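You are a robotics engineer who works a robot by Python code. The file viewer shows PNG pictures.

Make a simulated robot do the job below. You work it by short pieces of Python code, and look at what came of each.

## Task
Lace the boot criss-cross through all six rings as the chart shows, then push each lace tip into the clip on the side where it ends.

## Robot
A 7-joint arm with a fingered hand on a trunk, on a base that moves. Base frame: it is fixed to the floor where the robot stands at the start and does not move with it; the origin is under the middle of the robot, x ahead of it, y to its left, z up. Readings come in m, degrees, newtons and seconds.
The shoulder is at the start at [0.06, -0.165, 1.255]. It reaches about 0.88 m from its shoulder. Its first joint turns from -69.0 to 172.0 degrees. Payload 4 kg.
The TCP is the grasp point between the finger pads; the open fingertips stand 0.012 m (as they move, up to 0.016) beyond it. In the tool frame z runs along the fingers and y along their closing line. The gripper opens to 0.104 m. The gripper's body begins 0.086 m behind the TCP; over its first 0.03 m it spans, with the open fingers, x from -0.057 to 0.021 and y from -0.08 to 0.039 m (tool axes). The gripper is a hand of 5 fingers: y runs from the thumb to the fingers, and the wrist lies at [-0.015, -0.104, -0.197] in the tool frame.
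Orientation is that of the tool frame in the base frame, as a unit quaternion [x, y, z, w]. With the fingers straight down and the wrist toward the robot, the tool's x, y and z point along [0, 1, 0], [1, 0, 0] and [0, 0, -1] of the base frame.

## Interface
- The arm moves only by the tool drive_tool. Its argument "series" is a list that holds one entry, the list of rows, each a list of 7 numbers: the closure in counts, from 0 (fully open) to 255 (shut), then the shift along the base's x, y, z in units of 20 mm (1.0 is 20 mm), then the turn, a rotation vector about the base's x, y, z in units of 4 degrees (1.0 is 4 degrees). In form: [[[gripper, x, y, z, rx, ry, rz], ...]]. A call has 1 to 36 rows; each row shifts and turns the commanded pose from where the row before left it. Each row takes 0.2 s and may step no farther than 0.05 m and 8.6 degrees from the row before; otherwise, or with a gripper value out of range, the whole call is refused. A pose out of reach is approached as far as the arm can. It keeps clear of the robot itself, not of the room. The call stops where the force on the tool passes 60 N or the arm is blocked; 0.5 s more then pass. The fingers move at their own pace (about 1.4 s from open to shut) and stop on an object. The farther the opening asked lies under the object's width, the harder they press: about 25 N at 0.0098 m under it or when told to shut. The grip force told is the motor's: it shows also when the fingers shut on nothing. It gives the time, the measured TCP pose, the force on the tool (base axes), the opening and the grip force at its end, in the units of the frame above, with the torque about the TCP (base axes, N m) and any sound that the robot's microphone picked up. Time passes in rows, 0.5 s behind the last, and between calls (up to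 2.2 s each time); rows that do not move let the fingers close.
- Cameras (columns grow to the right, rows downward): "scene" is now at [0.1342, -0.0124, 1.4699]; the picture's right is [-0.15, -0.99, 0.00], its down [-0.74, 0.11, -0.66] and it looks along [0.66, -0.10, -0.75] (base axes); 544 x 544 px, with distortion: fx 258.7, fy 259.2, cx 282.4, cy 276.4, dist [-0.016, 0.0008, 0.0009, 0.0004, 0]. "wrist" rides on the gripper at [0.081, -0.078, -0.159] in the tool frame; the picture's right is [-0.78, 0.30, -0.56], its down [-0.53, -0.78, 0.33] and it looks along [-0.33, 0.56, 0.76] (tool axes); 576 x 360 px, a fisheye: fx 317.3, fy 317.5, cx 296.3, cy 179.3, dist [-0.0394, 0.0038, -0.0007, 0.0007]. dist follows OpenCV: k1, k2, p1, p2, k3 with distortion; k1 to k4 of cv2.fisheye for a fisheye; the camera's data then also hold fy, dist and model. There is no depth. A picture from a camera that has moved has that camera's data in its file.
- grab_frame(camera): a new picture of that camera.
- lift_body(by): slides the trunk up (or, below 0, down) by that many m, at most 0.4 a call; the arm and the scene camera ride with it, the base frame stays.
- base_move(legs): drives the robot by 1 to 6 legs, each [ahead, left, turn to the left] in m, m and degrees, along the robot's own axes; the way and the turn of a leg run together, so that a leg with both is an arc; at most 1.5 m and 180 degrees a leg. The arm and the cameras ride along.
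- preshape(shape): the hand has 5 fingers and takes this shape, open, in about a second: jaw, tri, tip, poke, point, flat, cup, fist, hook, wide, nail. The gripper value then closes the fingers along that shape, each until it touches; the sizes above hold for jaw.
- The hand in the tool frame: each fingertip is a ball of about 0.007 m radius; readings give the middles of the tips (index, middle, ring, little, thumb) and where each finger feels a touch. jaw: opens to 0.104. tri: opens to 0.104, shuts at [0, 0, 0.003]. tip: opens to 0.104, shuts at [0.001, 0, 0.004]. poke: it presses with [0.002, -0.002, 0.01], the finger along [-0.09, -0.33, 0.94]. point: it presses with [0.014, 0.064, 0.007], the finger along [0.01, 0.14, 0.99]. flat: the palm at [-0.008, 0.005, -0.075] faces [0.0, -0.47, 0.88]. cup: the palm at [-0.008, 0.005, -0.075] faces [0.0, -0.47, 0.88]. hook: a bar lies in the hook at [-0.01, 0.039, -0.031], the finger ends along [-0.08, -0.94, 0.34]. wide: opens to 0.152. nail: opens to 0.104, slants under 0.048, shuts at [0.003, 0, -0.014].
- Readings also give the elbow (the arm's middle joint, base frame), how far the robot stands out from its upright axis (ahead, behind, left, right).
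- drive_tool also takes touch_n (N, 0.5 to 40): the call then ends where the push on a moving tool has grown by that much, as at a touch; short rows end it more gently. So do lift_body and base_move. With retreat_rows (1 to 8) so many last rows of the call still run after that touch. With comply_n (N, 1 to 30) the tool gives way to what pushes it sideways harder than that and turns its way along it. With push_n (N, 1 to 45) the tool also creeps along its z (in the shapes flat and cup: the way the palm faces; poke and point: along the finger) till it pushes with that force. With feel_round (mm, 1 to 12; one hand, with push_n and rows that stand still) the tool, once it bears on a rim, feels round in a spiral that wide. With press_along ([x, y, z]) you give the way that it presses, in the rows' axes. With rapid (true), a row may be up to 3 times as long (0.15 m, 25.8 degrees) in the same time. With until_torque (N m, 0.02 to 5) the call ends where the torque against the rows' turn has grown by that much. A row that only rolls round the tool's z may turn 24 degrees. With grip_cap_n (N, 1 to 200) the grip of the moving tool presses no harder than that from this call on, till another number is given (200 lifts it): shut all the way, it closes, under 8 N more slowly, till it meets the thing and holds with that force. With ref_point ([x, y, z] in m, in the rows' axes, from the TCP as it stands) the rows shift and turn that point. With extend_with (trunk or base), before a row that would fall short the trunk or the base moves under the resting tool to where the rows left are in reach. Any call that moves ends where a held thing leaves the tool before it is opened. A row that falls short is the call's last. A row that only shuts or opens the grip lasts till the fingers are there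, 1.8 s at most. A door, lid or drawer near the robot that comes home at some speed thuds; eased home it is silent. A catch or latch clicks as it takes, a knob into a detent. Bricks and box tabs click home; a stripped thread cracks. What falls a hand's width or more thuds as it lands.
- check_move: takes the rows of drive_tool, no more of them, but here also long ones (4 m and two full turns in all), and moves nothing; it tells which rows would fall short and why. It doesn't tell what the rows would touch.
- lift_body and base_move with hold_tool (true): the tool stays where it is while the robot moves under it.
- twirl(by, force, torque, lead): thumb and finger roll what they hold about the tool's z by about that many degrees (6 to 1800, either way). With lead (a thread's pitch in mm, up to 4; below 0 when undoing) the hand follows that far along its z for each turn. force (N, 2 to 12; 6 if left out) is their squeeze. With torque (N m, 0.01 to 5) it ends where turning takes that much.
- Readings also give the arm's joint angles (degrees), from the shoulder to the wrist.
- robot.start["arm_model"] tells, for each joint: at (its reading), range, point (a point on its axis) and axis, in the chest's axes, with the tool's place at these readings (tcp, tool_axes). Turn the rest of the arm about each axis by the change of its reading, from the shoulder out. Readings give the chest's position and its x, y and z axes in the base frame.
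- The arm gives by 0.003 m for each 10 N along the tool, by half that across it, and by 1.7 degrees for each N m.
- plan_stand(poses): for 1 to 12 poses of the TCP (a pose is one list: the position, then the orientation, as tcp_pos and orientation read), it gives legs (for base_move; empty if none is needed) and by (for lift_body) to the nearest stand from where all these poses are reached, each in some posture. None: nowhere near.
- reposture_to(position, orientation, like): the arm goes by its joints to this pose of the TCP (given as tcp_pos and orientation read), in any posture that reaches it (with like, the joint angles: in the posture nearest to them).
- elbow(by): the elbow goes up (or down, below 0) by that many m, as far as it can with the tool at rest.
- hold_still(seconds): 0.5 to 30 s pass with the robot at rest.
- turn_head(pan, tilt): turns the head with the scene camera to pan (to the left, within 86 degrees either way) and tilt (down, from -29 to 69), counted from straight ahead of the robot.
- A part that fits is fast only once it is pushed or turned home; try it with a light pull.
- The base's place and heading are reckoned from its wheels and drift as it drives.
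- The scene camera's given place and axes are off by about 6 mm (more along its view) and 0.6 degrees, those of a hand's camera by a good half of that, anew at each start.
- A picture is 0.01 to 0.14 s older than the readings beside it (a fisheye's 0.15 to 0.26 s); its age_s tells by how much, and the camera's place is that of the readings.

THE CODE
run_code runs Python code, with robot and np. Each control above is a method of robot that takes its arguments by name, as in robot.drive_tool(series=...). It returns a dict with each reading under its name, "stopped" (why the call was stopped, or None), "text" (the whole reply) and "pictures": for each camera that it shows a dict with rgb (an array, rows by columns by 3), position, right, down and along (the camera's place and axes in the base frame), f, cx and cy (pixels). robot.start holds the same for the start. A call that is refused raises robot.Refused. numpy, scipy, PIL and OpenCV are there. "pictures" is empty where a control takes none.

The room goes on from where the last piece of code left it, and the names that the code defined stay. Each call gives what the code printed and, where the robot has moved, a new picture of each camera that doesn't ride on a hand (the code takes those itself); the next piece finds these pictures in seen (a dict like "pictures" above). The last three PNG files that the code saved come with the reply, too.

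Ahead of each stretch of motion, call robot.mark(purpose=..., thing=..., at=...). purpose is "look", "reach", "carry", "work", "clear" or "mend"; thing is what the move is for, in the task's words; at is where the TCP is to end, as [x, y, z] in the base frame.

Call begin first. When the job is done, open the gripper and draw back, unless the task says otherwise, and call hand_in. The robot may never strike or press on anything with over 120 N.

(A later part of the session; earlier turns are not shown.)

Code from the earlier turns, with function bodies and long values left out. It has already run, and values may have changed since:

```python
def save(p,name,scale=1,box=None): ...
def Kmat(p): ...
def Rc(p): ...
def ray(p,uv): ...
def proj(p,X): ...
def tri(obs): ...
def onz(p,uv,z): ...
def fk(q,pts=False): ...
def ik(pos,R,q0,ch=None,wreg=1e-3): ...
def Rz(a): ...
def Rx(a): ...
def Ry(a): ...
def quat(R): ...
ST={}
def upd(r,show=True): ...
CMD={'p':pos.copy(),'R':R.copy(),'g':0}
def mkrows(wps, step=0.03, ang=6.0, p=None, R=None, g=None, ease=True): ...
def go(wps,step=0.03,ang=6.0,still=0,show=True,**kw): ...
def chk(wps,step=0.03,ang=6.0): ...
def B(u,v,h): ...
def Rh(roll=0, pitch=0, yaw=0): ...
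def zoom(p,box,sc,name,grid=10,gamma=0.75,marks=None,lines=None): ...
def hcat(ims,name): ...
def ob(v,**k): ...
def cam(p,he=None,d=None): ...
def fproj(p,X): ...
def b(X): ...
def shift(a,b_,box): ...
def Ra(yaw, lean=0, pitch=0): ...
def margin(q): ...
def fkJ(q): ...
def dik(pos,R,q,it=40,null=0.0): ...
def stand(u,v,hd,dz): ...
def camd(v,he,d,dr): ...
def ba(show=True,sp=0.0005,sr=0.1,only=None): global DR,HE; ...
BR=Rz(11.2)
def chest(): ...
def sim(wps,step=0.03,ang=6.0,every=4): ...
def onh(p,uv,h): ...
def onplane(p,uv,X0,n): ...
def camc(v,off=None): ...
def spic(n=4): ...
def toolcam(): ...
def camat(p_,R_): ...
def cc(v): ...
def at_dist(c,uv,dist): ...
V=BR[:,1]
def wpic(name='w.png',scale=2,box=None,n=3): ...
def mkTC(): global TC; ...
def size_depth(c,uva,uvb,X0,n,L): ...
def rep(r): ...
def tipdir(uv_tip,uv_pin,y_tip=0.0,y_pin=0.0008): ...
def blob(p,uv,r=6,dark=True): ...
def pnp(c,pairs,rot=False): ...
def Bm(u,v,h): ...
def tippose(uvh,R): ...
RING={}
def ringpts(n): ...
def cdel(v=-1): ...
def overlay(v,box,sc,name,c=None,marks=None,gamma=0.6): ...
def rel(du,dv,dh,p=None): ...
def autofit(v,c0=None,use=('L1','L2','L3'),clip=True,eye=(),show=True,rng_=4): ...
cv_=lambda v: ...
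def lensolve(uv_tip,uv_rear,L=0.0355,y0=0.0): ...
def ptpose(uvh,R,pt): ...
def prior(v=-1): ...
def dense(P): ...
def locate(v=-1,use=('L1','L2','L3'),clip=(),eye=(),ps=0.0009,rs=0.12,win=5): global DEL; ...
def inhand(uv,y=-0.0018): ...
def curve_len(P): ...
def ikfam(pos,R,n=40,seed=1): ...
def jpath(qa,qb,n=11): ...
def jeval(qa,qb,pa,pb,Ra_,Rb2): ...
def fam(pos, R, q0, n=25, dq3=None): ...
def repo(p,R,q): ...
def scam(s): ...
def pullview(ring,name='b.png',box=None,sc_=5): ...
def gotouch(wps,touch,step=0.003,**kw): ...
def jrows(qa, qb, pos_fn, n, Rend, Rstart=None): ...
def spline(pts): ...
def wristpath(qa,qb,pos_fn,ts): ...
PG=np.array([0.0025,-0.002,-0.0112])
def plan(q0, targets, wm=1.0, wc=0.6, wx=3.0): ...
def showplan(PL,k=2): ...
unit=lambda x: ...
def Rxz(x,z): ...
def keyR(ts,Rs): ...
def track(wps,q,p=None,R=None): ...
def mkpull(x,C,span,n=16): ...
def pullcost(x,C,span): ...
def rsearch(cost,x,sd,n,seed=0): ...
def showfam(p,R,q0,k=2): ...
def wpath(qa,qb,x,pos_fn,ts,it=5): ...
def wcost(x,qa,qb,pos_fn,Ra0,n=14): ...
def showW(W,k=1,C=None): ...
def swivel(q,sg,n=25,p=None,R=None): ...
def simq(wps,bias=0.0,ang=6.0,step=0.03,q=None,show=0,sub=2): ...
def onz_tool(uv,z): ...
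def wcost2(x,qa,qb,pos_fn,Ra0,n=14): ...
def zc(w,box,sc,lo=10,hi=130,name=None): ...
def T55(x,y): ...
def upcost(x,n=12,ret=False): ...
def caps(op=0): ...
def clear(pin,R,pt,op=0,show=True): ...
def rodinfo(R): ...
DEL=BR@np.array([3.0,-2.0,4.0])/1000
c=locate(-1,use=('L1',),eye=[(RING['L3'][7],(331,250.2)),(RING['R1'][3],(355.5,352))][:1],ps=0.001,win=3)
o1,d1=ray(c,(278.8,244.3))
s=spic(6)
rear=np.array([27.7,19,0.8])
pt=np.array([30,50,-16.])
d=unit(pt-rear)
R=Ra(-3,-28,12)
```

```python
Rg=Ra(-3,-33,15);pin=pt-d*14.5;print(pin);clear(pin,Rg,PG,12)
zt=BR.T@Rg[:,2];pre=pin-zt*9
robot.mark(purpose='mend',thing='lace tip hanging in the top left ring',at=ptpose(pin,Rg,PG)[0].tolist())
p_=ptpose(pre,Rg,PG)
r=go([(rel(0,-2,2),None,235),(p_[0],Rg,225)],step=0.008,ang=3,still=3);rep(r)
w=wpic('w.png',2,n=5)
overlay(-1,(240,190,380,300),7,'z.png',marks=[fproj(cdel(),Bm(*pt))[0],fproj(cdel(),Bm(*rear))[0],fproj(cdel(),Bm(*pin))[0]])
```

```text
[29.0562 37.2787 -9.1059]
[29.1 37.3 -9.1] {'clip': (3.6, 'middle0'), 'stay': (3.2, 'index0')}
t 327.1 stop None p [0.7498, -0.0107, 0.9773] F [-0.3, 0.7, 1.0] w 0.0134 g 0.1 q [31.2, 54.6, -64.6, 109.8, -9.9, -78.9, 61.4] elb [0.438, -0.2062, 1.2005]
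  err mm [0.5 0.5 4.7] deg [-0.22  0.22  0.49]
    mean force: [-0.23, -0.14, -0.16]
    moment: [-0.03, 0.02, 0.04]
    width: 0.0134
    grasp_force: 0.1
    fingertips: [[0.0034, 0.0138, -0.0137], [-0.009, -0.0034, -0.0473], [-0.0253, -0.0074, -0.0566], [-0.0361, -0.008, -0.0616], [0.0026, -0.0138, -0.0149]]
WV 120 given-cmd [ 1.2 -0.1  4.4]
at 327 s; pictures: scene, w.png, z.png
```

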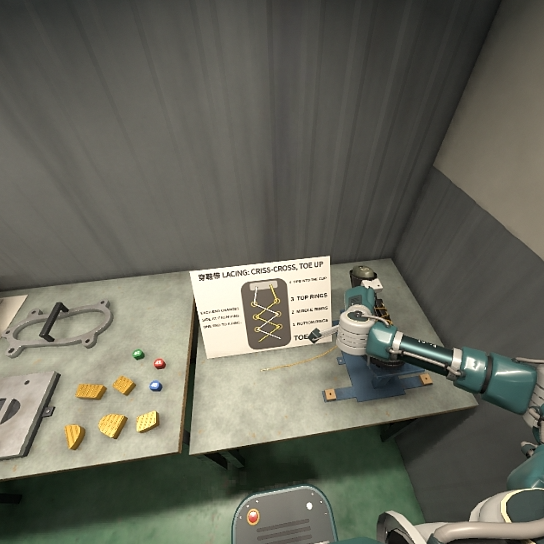

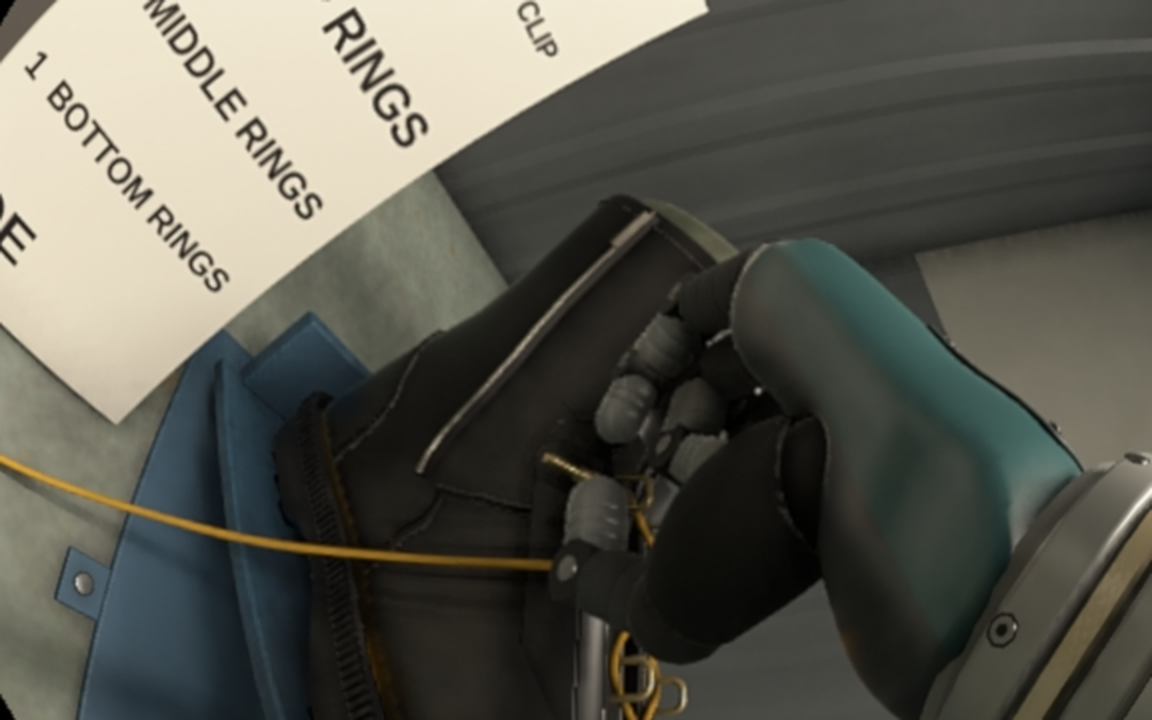

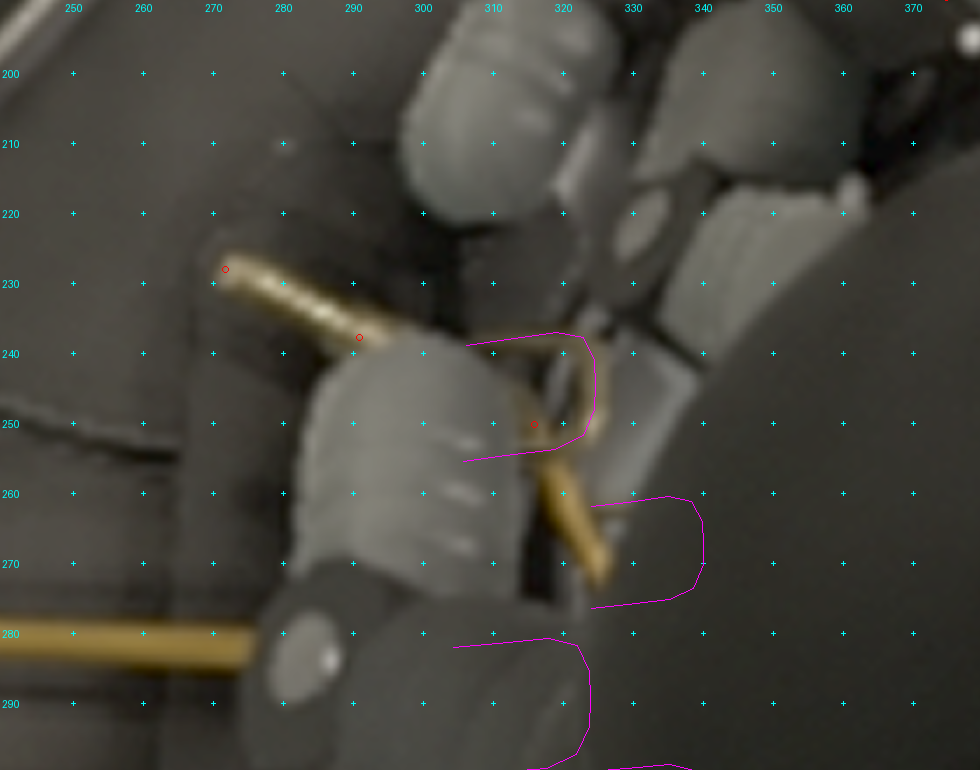

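```python
r=go([ptpose(pin,Rg,PG)],step=0.004,ang=3,still=2);rep(r)
w=wpic('w.png',2,n=5)
overlay(-1,(240,190,380,300),7,'z.png',marks=[fproj(cdel(),Bm(*pt))[0],fproj(cdel(),Bm(*rear))[0],fproj(cdel(),Bm(*pin))[0]])
```

```text
t 328.2 stop None p [0.7531, -0.016, 0.9692] F [-0.4, -0.1, -0.5] w 0.0134 g 0.0 q [30.7, 54.5, -64.7, 108.2, -10.4, -77.3, 62.0] elb [0.4347, -0.2068, 1.1981]
  err mm [ 1.2 -0.3  4. ] deg [-0.22  0.22  0.49]
    mean force: [0.06, -0.16, -0.33]
    moment: [0.02, -0.01, -0.02]
    width: 0.0134
    grasp_force: 0.0
    fingertips: [[0.0034, 0.0138, -0.0137], [-0.009, -0.0034, -0.0473], [-0.0253, -0.0074, -0.0566], [-0.0361, -0.008, -0.0616], [0.0026, -0.0138, -0.0149]]
WV 121 given-cmd [ 0.7 -0.7  4. ]
at 328 s; pictures: scene, w.png, z.png
```

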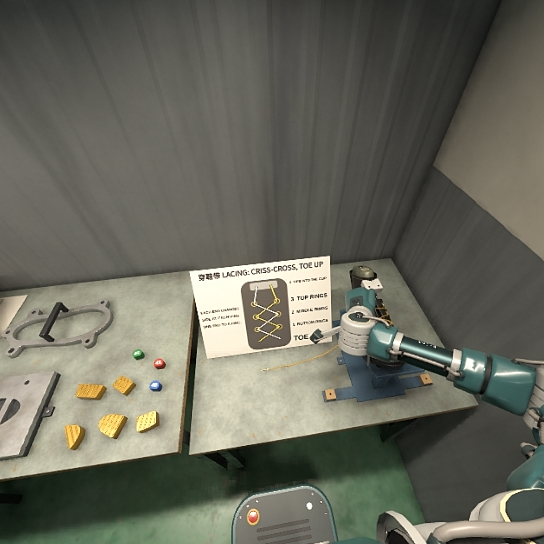

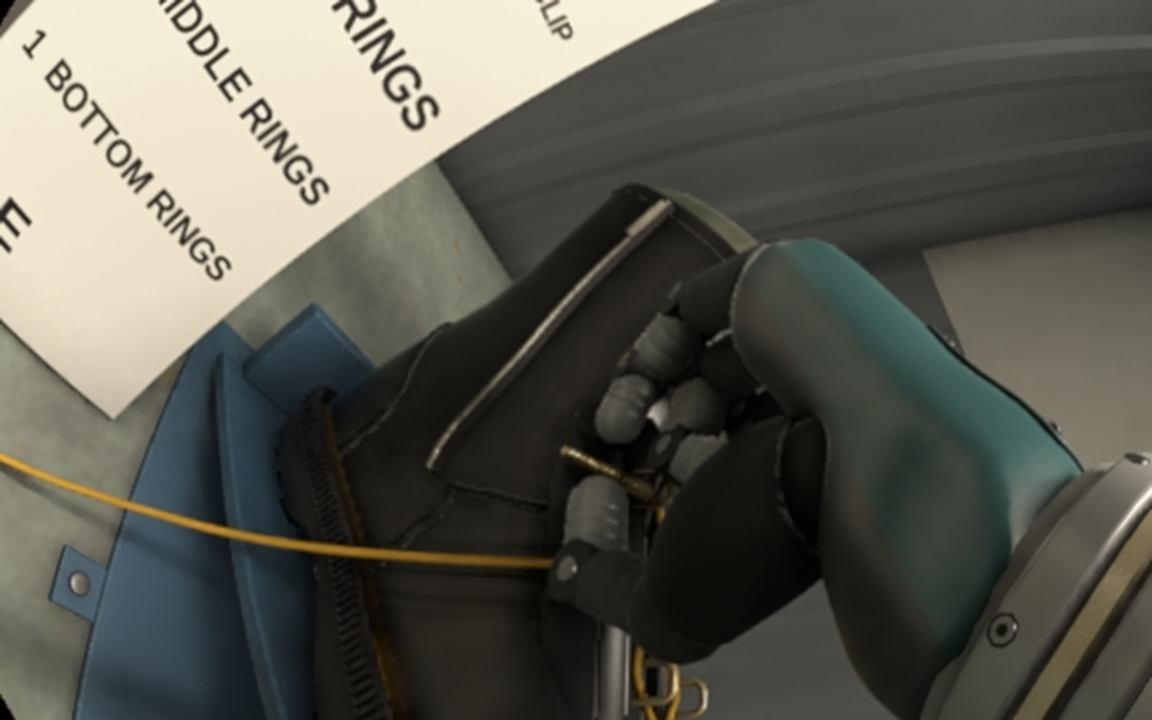

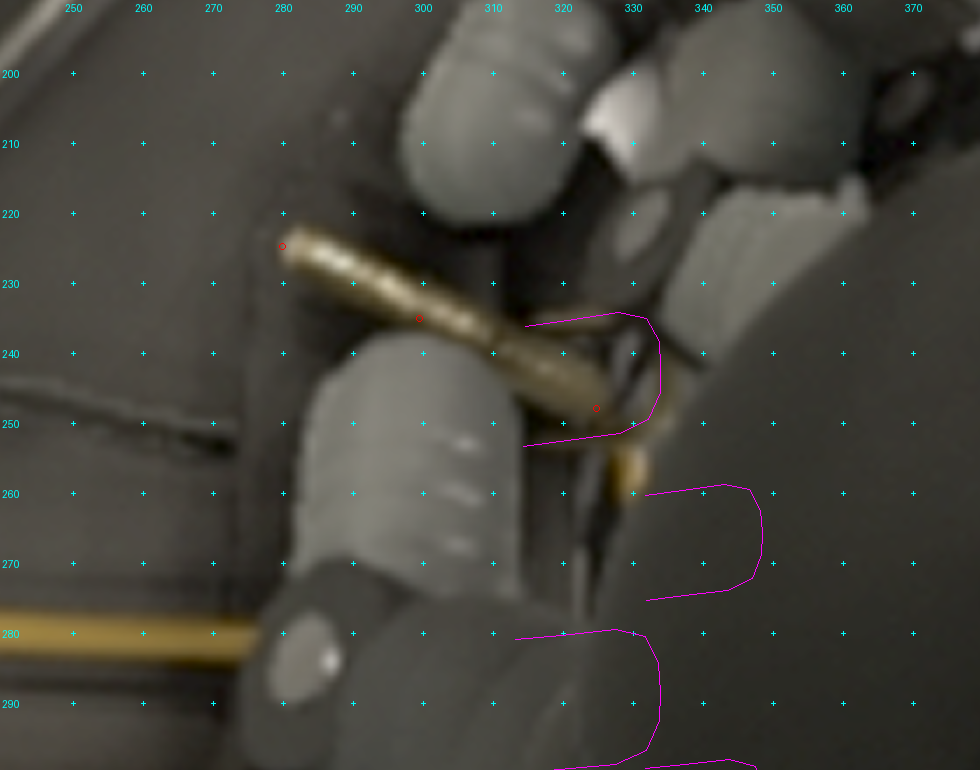

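```python
r=go([(None,None,255)],still=3,grip_cap_n=3);rep(r)
w=wpic('w.png',2,n=5)
overlay(-1,(240,190,380,300),7,'z.png',marks=[fproj(cdel(),Bm(*pt))[0],fproj(cdel(),Bm(*rear))[0],fproj(cdel(),Bm(*pin))[0]])
```

```text
t 330.3 stop None p [0.7527, -0.0163, 0.9688] F [0.7, 0.4, 0.5] w 0.0 g 3.1 q [30.6, 54.7, -64.7, 108.2, -10.5, -77.3, 62.1] elb [0.4342, -0.2075, 1.2025]
  err mm [ 0.8 -0.6  3.6] deg [-0.11  0.29  0.4 ]
    mean force: [0.56, 0.12, 0.25]
    moment: [-0.02, 0.02, 0.04]
    width: 0.0
    grasp_force: 3.1
    fingertips: [[0.0045, 0.0058, -0.0127], [-0.0083, -0.0039, -0.053], [-0.0248, -0.0061, -0.0599], [-0.0367, -0.0069, -0.0656], [0.0018, -0.011, -0.0149]]
    touch: [[-0.0005, -0.0002, -0.0073], -, -, -, [0.0049, -0.0055, -0.008]]
WV 122 given-cmd [-0.3 -0.4  2.9]
at 330 s; pictures: scene, w.png, z.png
```

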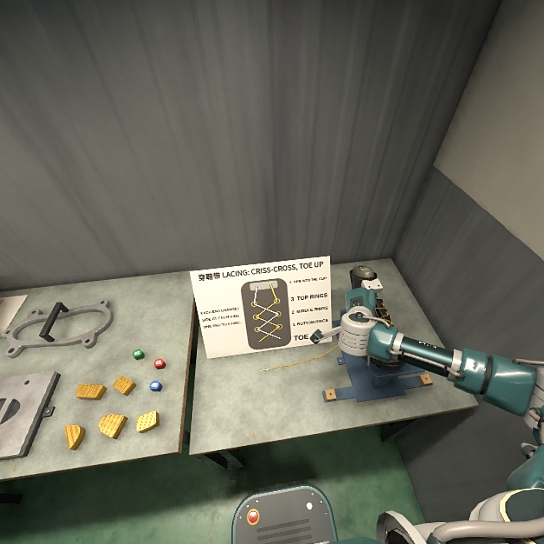

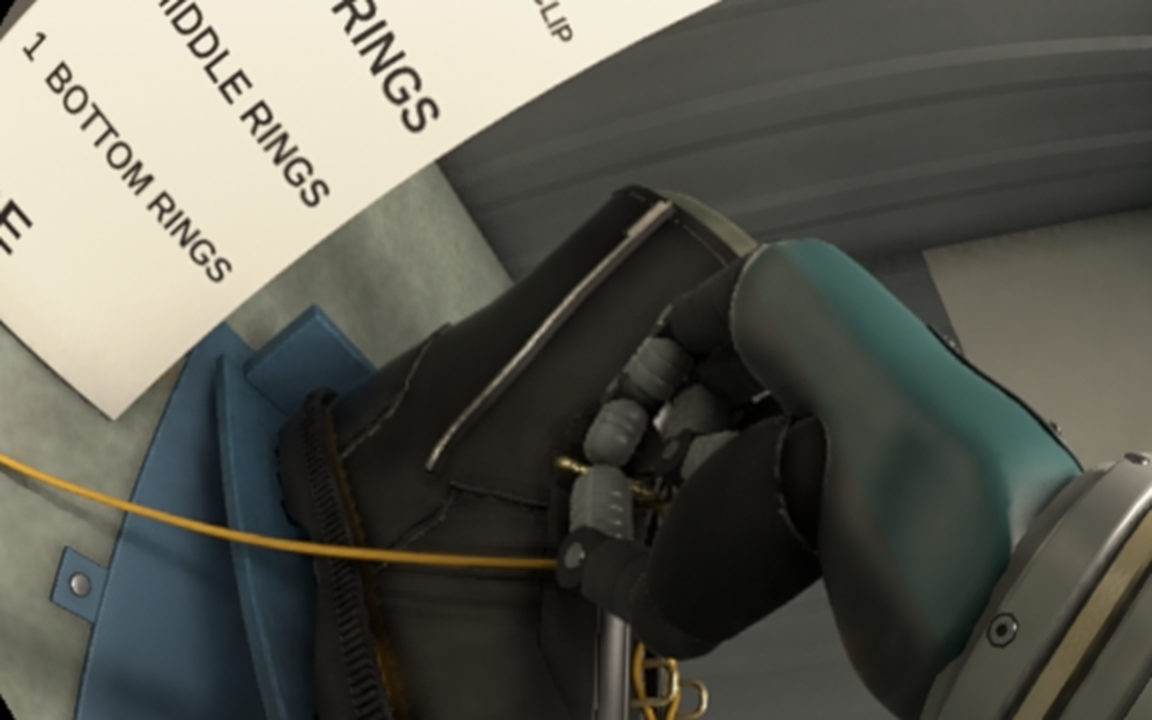

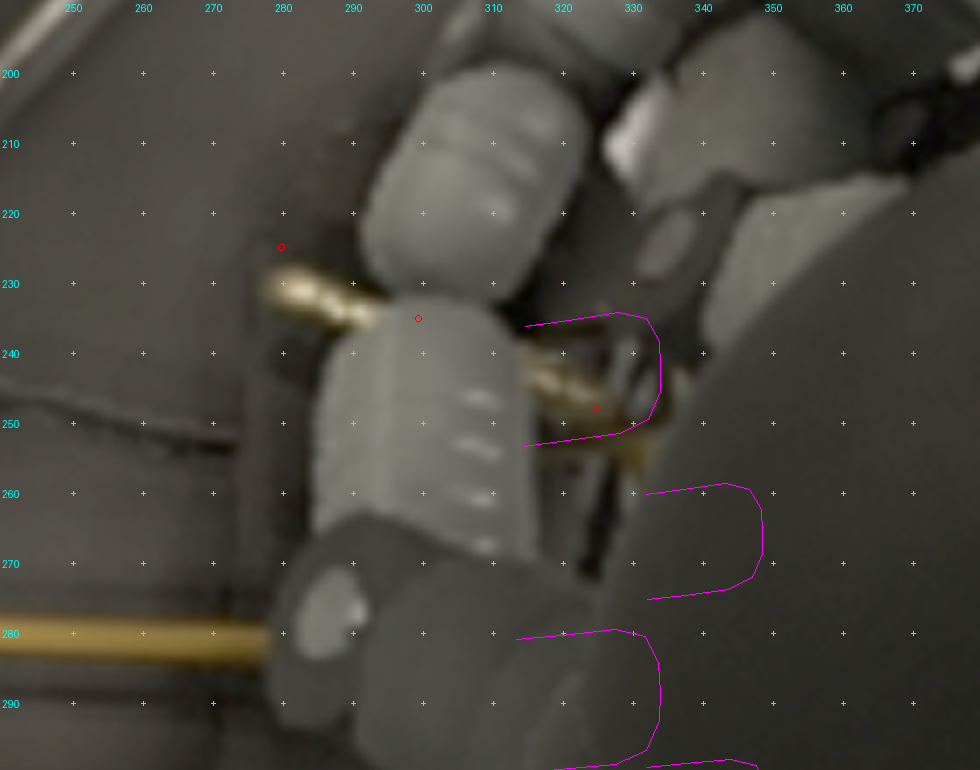

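```python
C3L=Bm(30,20,0)
wp=[ptpose((29.5,49,-13.5),Ra(-3,-29,15),PG)+(0.004,),ptpose((29.5,60,-14),Ra(-3,-20,15),PG)+(0.006,),ptpose((29,78,-9),Ra(-2,-8,14),PG)+(0.008,)]
wp2=[ptpose((27,130,20),Ra(0,4,13),PG)+(0.012,),ptpose((24,230,62),Ra(0,10,12),PG)+(0.016,),ptpose((21,330,88),Ra(0,10,12),PG)+(0.016,)]
q,em,Q=simq(wp+wp2,show=4,ang=3);print(em)
robot.mark(purpose='work',thing='pull the lace through the top left ring',at=wp2[-1][0].tolist())
r=go(wp,ang=3);rep(r)
w=wpic('w.png',2,n=2)
```

```text
3 e0.0000 [ 30  54 -64 108 -10 -75  64] [ 30.  44. -26.] elb [-320.  -96.  209.]
7 e0.0000 [ 29  58 -62 110  -4 -64  69] [ 30.  61. -27.] elb [-332. -110.  222.]
11 e0.0000 [ 28  61 -60 111   2 -55  71] [ 30.  77. -24.] elb [-340. -120.  234.]
15 e0.0000 [ 29  61 -59 113   8 -51  71] [ 29. 113.  -5.] elb [-338. -121.  239.]
19 e0.0000 [ 31  59 -59 116  12 -53  71] [ 27. 160.  16.] elb [-325. -113.  232.]
23 e0.0000 [ 34  52 -59 119  14 -60  71] [ 26. 218.  40.] elb [-301.  -90.  214.]
27 e0.0000 [ 37  44 -61 120  12 -69  72] [ 24. 275.  57.] elb [-271.  -54.  191.]
31 e0.0000 [ 40  34 -63 119  10 -77  72] [ 22. 333.  72.] elb [-239.   -7.  174.]
2.7307084734983743e-09
t 333.3 stop None p [0.7454, 0.0271, 0.9653] F [0.7, -0.2, 0.2] w 0.0 g 3.4 q [28.3, 61.4, -60.5, 111.0, 2.2, -54.4, 71.2] elb [0.4214, -0.2337, 1.2292]
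  err mm [ 1.5 -1.4  2.6] deg [0.07 0.09 0.55]
    moment: [0.0, 0.04, 0.03]
    width: 0.0
    grasp_force: 3.4
    fingertips: [[0.0045, 0.0058, -0.0127], [-0.0083, -0.0039, -0.053], [-0.0248, -0.0061, -0.0599], [-0.0367, -0.0069, -0.0656], [0.0018, -0.011, -0.0149]]
    touch: [[0.0001, -0.0003, -0.0077], -, -, -, [0.0002, -0.0044, -0.0077]]
WV 123 given-cmd [-0.5 -0.5  2.5]
at 333 s; pictures: scene, w.png
```

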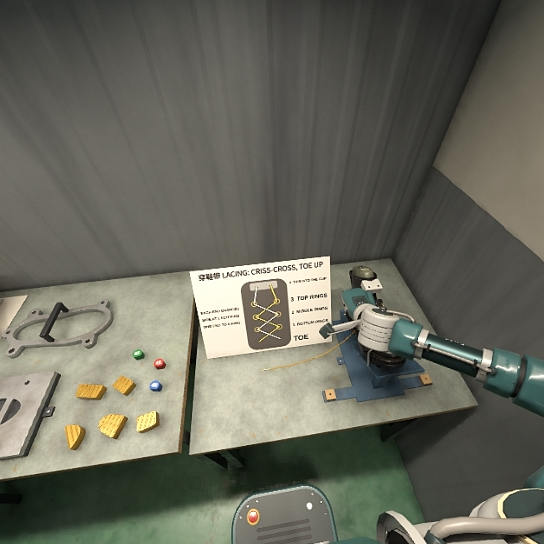

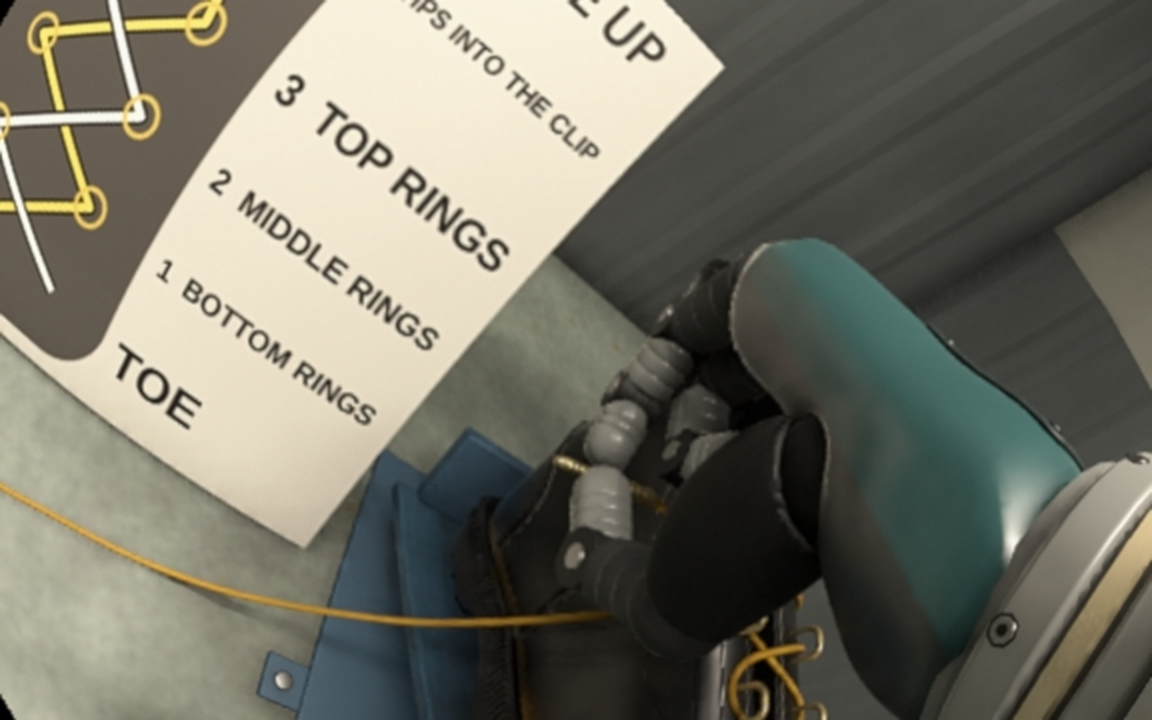

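```python
wp2=[ptpose((27,130,20),Ra(0,4,13),PG)+(0.012,),ptpose((24,230,62),Ra(0,10,12),PG)+(0.016,),ptpose((22,300,80),Ra(0,10,12),PG)+(0.016,)]
r=go(wp2,ang=3);rep(r)
w=wpic('w.png',2,n=2)
s=spic(6);zoom(s,(335,265,435,365),10,'s.png',grid=20)
print(np.linalg.norm(CMD['p']+DEL+CMD['R']@PG-C3L))
```

```text
t 337.3 stop None p [0.6926, 0.2477, 1.0544] F [-0.3, 0.4, 0.0] w 0.0 g 3.3 q [38.6, 39.7, -61.3, 120.7, 11.3, -73.2, 71.8] elb [0.4825, -0.1343, 1.1739]
  err mm [-0.6 -0.7  3.5] deg [0.01 0.09 0.38]
    moment: [0.04, 0.01, -0.01]
    width: 0.0
    grasp_force: 3.3
    fingertips: [[0.0045, 0.0058, -0.0127], [-0.0083, -0.0039, -0.053], [-0.0248, -0.0061, -0.0599], [-0.0367, -0.0069, -0.0656], [0.0018, -0.011, -0.0149]]
    touch: [[-0.0003, -0.0016, -0.0082], -, -, -, [-0.0002, -0.0048, -0.0079]]
WV 124 given-cmd [-1.   1.   2.5]
0.29131426329653
at 338 s; pictures: scene, w.png, s.png
```

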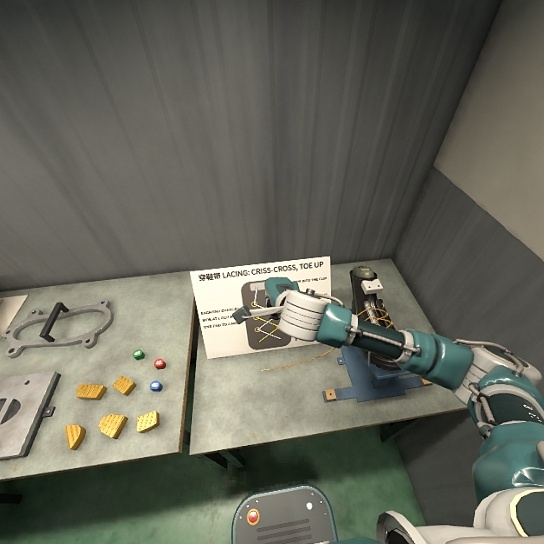

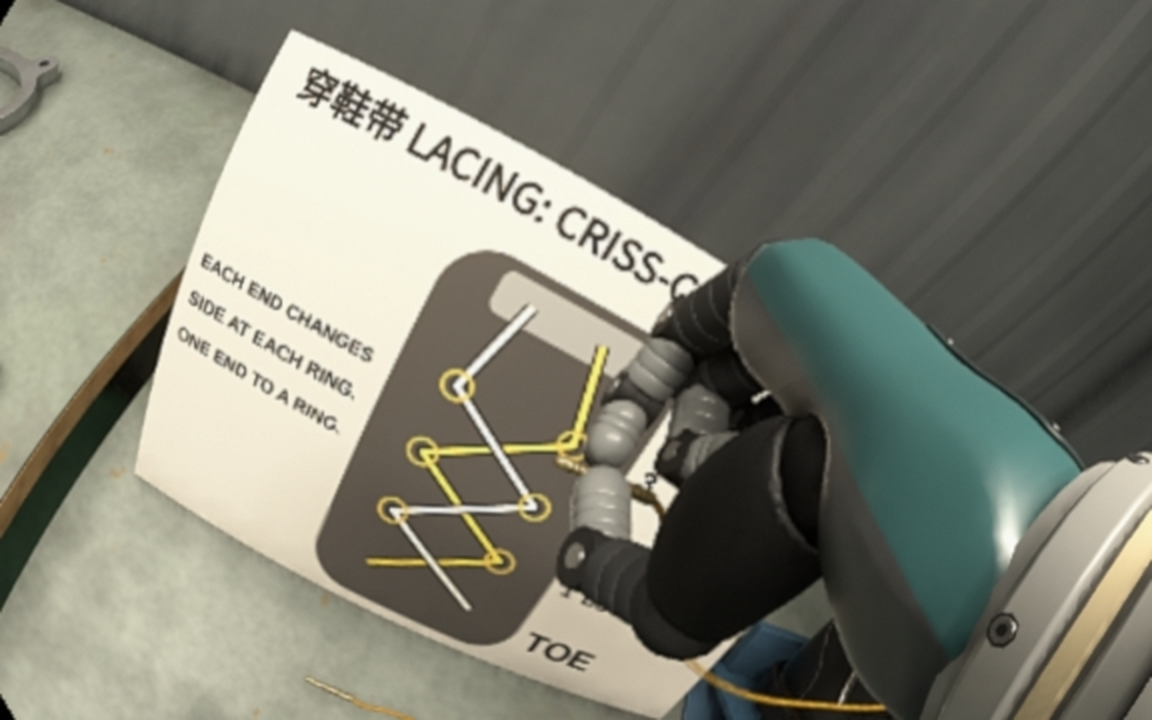

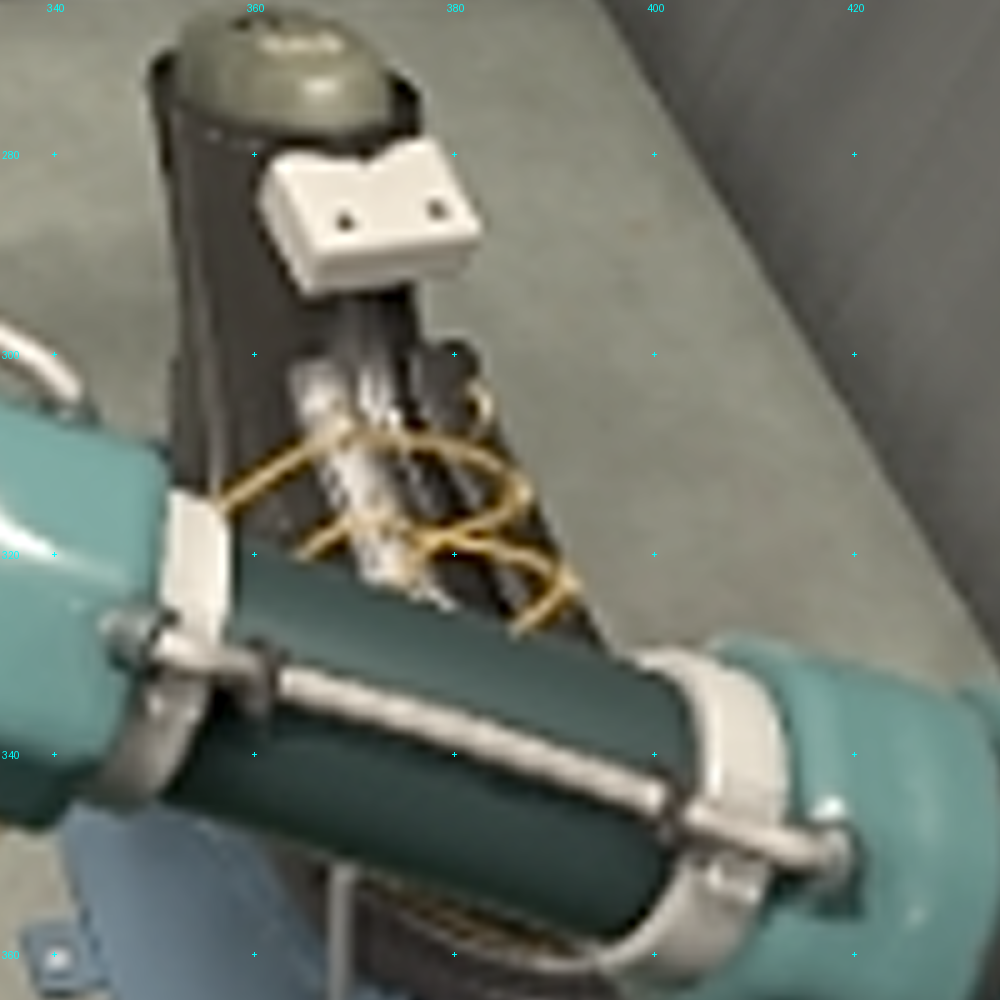

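```python
Rp=Ra(0,10,12)
dirp=unit(np.array([-8,280,80.]))
def pinat(span): return np.array([30,20,0])+dirp*span
r=go([ptpose(pinat(342),Rp,PG)],step=0.012);rep(r)
s=spic(6);I1=zoom(s,(335,275,415,355),8,None,grid=20)
w=wpic('w.png',2,n=2)
I1.save('s.png')
```

```text
t 339.2 stop None p [0.6832, 0.2964, 1.0703] F [-0.1, 0.3, 0.4] w 0.0 g 2.7 q [41.9, 31.5, -63.5, 119.3, 9.8, -80.2, 72.7] elb [0.5033, -0.0877, 1.159]
  err mm [0.9 0.5 5.5] deg [0.01 0.09 0.38]
    moment: [0.0, 0.02, -0.02]
    width: 0.0
    grasp_force: 2.7
    fingertips: [[0.0045, 0.0058, -0.0127], [-0.0083, -0.0039, -0.053], [-0.0248, -0.0061, -0.0599], [-0.0367, -0.0069, -0.0656], [0.0018, -0.011, -0.0149]]
    touch: [[0.0001, -0.0008, -0.0084], -, -, -, [0.0004, -0.0048, -0.0081]]
WV 125 given-cmd [-0.6  0.8  3.3]
at 339 s; pictures: scene, w.png, s.png
```

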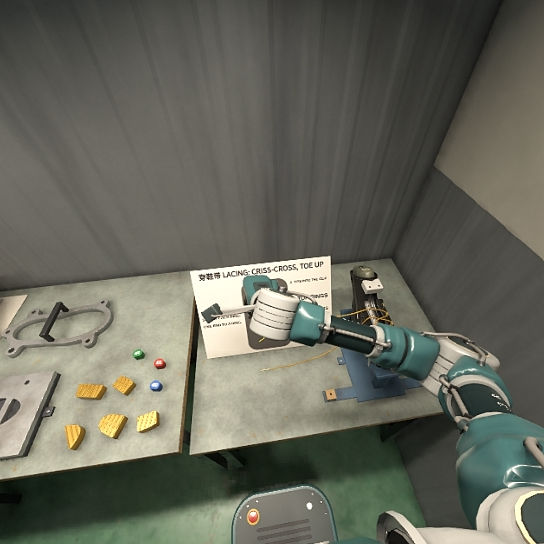

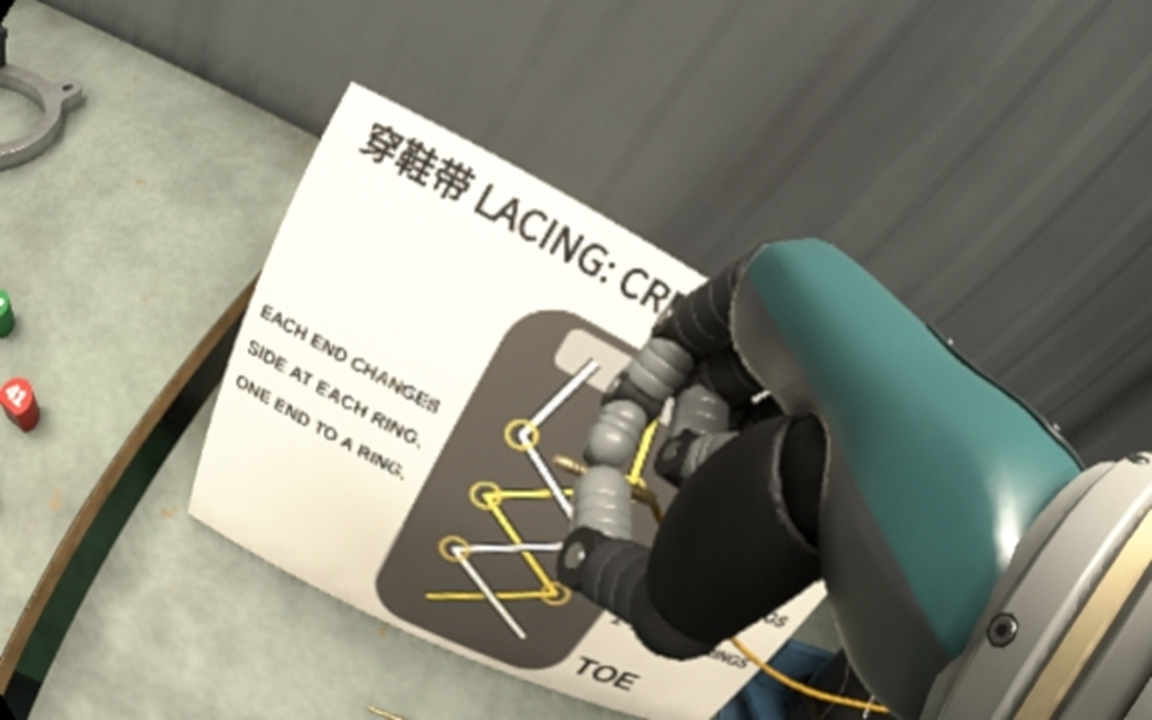

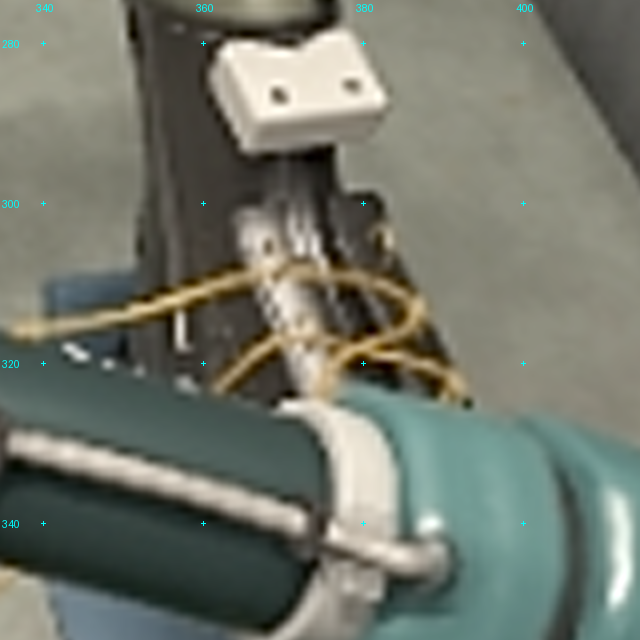

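```python
r=gotouch([ptpose(pinat(359),Rp,PG)],1.4,step=0.003);rep(r);print(r['stopped'],np.linalg.norm(CMD['p']+DEL+CMD['R']@PG-C3L))
s=spic(6);I1=zoom(s,(315,275,415,355),8,'s.png',grid=20)
w=wpic('w.png',2,n=2)
```

```text
t 340.9 stop None p [0.6774, 0.3118, 1.074] F [0.0, 0.4, -0.1] w 0.0 g 3.0 q [42.6, 28.6, -63.9, 118.5, 9.0, -82.2, 72.7] elb [0.5059, -0.0698, 1.1589]
    moment: [0.03, 0.02, 0.0]
    width: 0.0
    grasp_force: 3.0
    fingertips: [[0.0045, 0.0058, -0.0127], [-0.0083, -0.0039, -0.053], [-0.0248, -0.0061, -0.0599], [-0.0367, -0.0069, -0.0656], [0.0018, -0.011, -0.0149]]
    touch: [[-0.0005, -0.0007, -0.0083], -, -, -, [0.0, -0.0045, -0.0078]]
None 0.35900000000000004
WV 126 given-cmd [-0.6  0.   3. ]
at 341 s; pictures: scene, s.png, w.png
```

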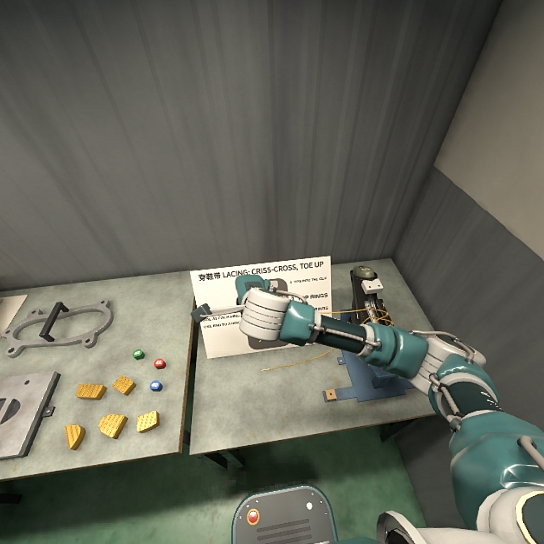

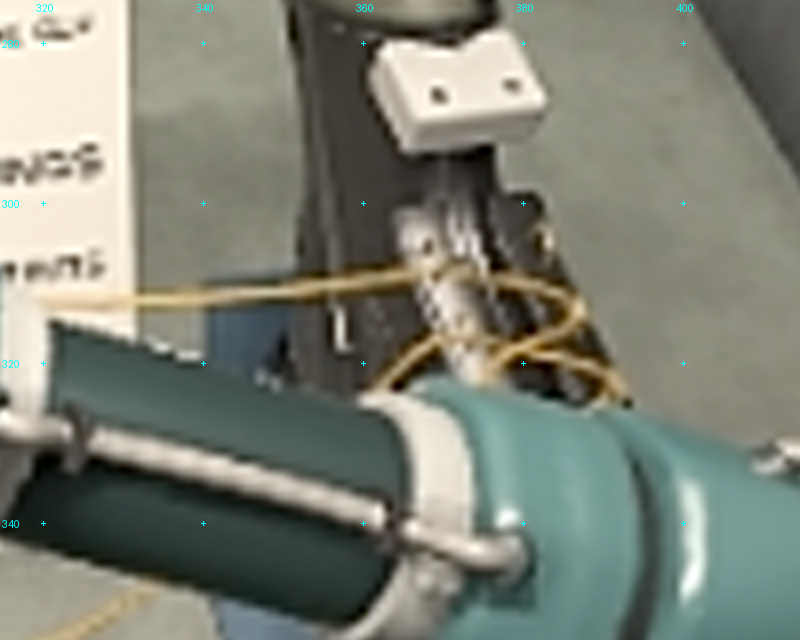

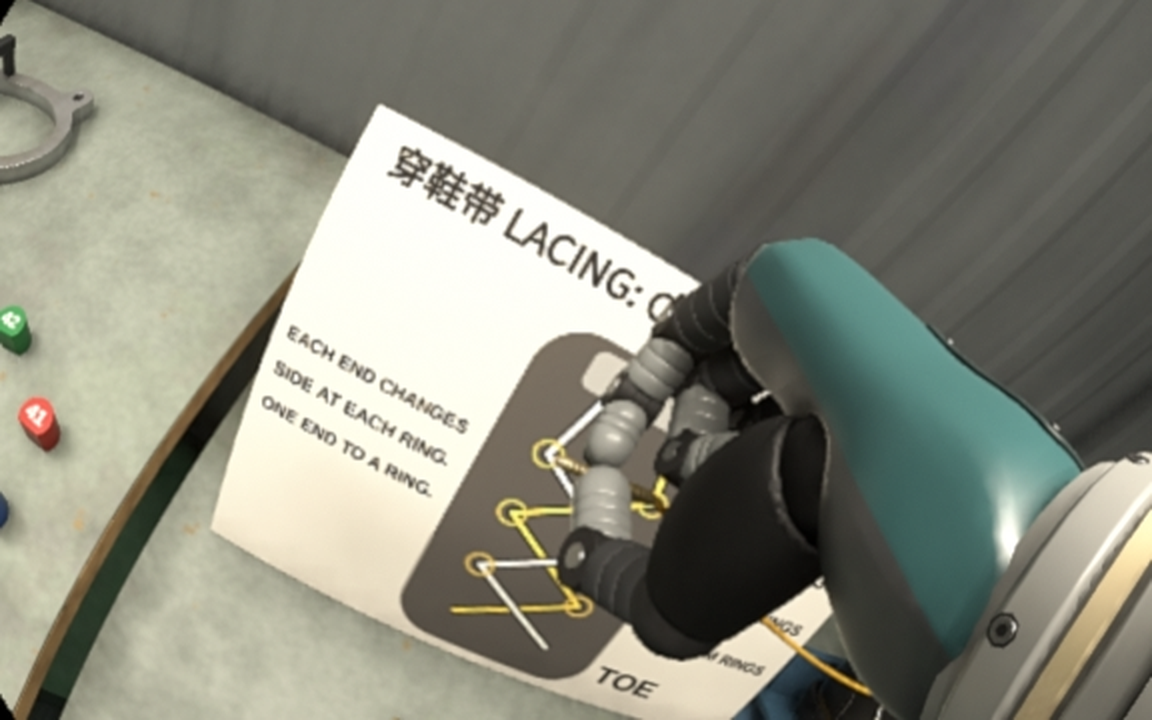

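```python
r=gotouch([ptpose(pinat(367),Rp,PG)],1.3,step=0.002);rep(r);print(r['stopped'],np.linalg.norm(CMD['p']+DEL+CMD['R']@PG-C3L))
s=spic(6);I1=zoom(s,(315,275,415,355),8,'s.png',grid=20)
w=wpic('w.png',2,n=2)
```

```text
t 342.0 stop None p [0.6767, 0.3185, 1.0758] F [-0.3, 0.4, -0.2] w 0.0 g 2.9 q [42.9, 27.4, -64.0, 118.2, 8.8, -83.2, 72.7] elb [0.5077, -0.0625, 1.1613]
    moment: [0.03, 0.01, 0.01]
    width: 0.0
    grasp_force: 2.9
    fingertips: [[0.0045, 0.0058, -0.0127], [-0.0083, -0.0039, -0.053], [-0.0248, -0.0061, -0.0599], [-0.0367, -0.0069, -0.0656], [0.0018, -0.011, -0.0149]]
    touch: [[-0.0003, -0.0012, -0.008], -, -, -, [-0.0005, -0.0055, -0.0088]]
None 0.367
WV 127 given-cmd [-0.4 -0.5  3.6]
at 342 s; pictures: scene, s.png, w.png
```

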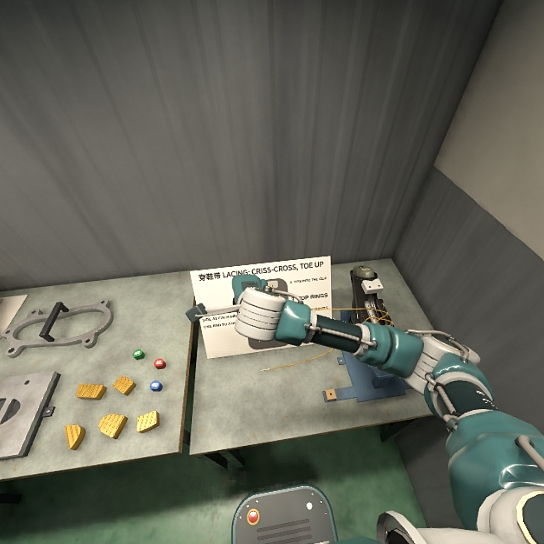

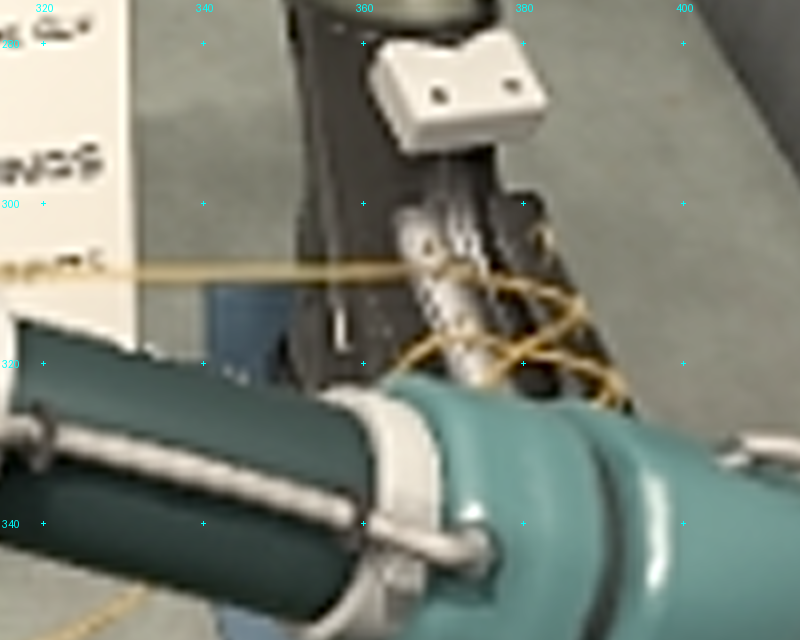

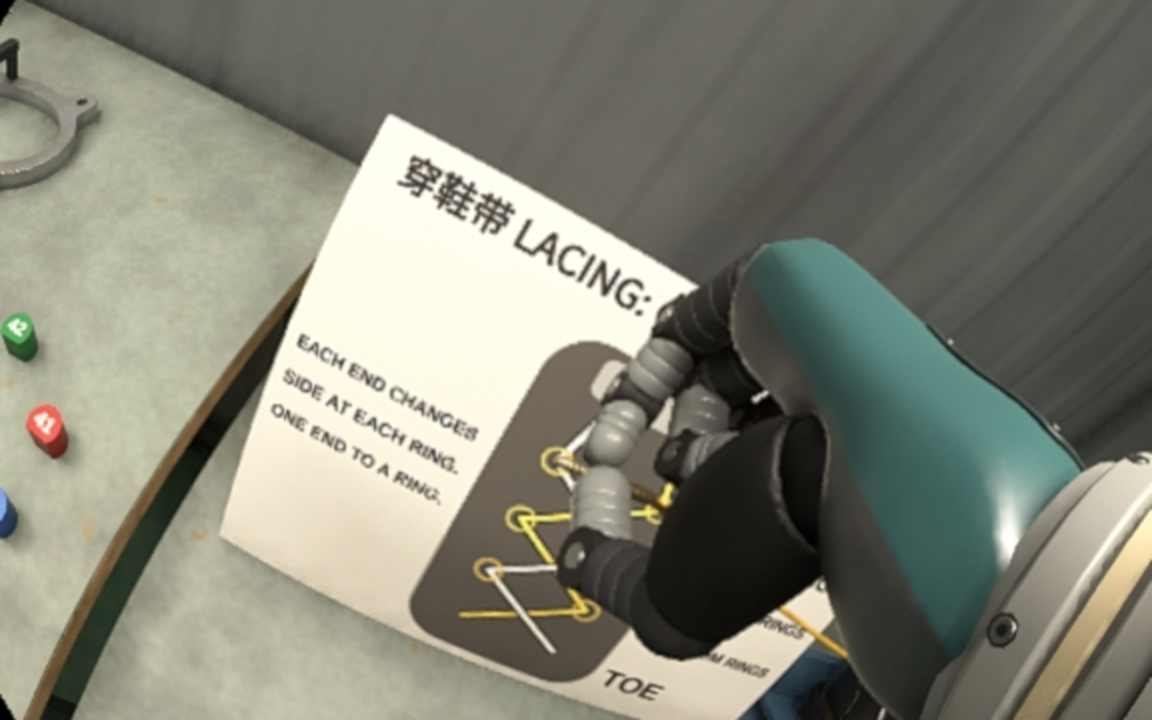

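```python
s=spic(8)
L=lambda pts:proj(s,np.array([Bm(*x) for x in pts]))
lines=[L([(u,v,-206) for v in range(100,420,20)]) for u in (-60,-40,-20,0,20)]+[L([(u,v,-206) for u in range(-80,41,20)]) for v in (200,250,300,350)]
zoom(s,(245,335,355,395),10,'s.png',grid=10,lines=lines)
zoom(s,(245,335,355,395),10,'s2.png',grid=10)
```

```text
at 342 s; pictures: s.png, s2.png
```

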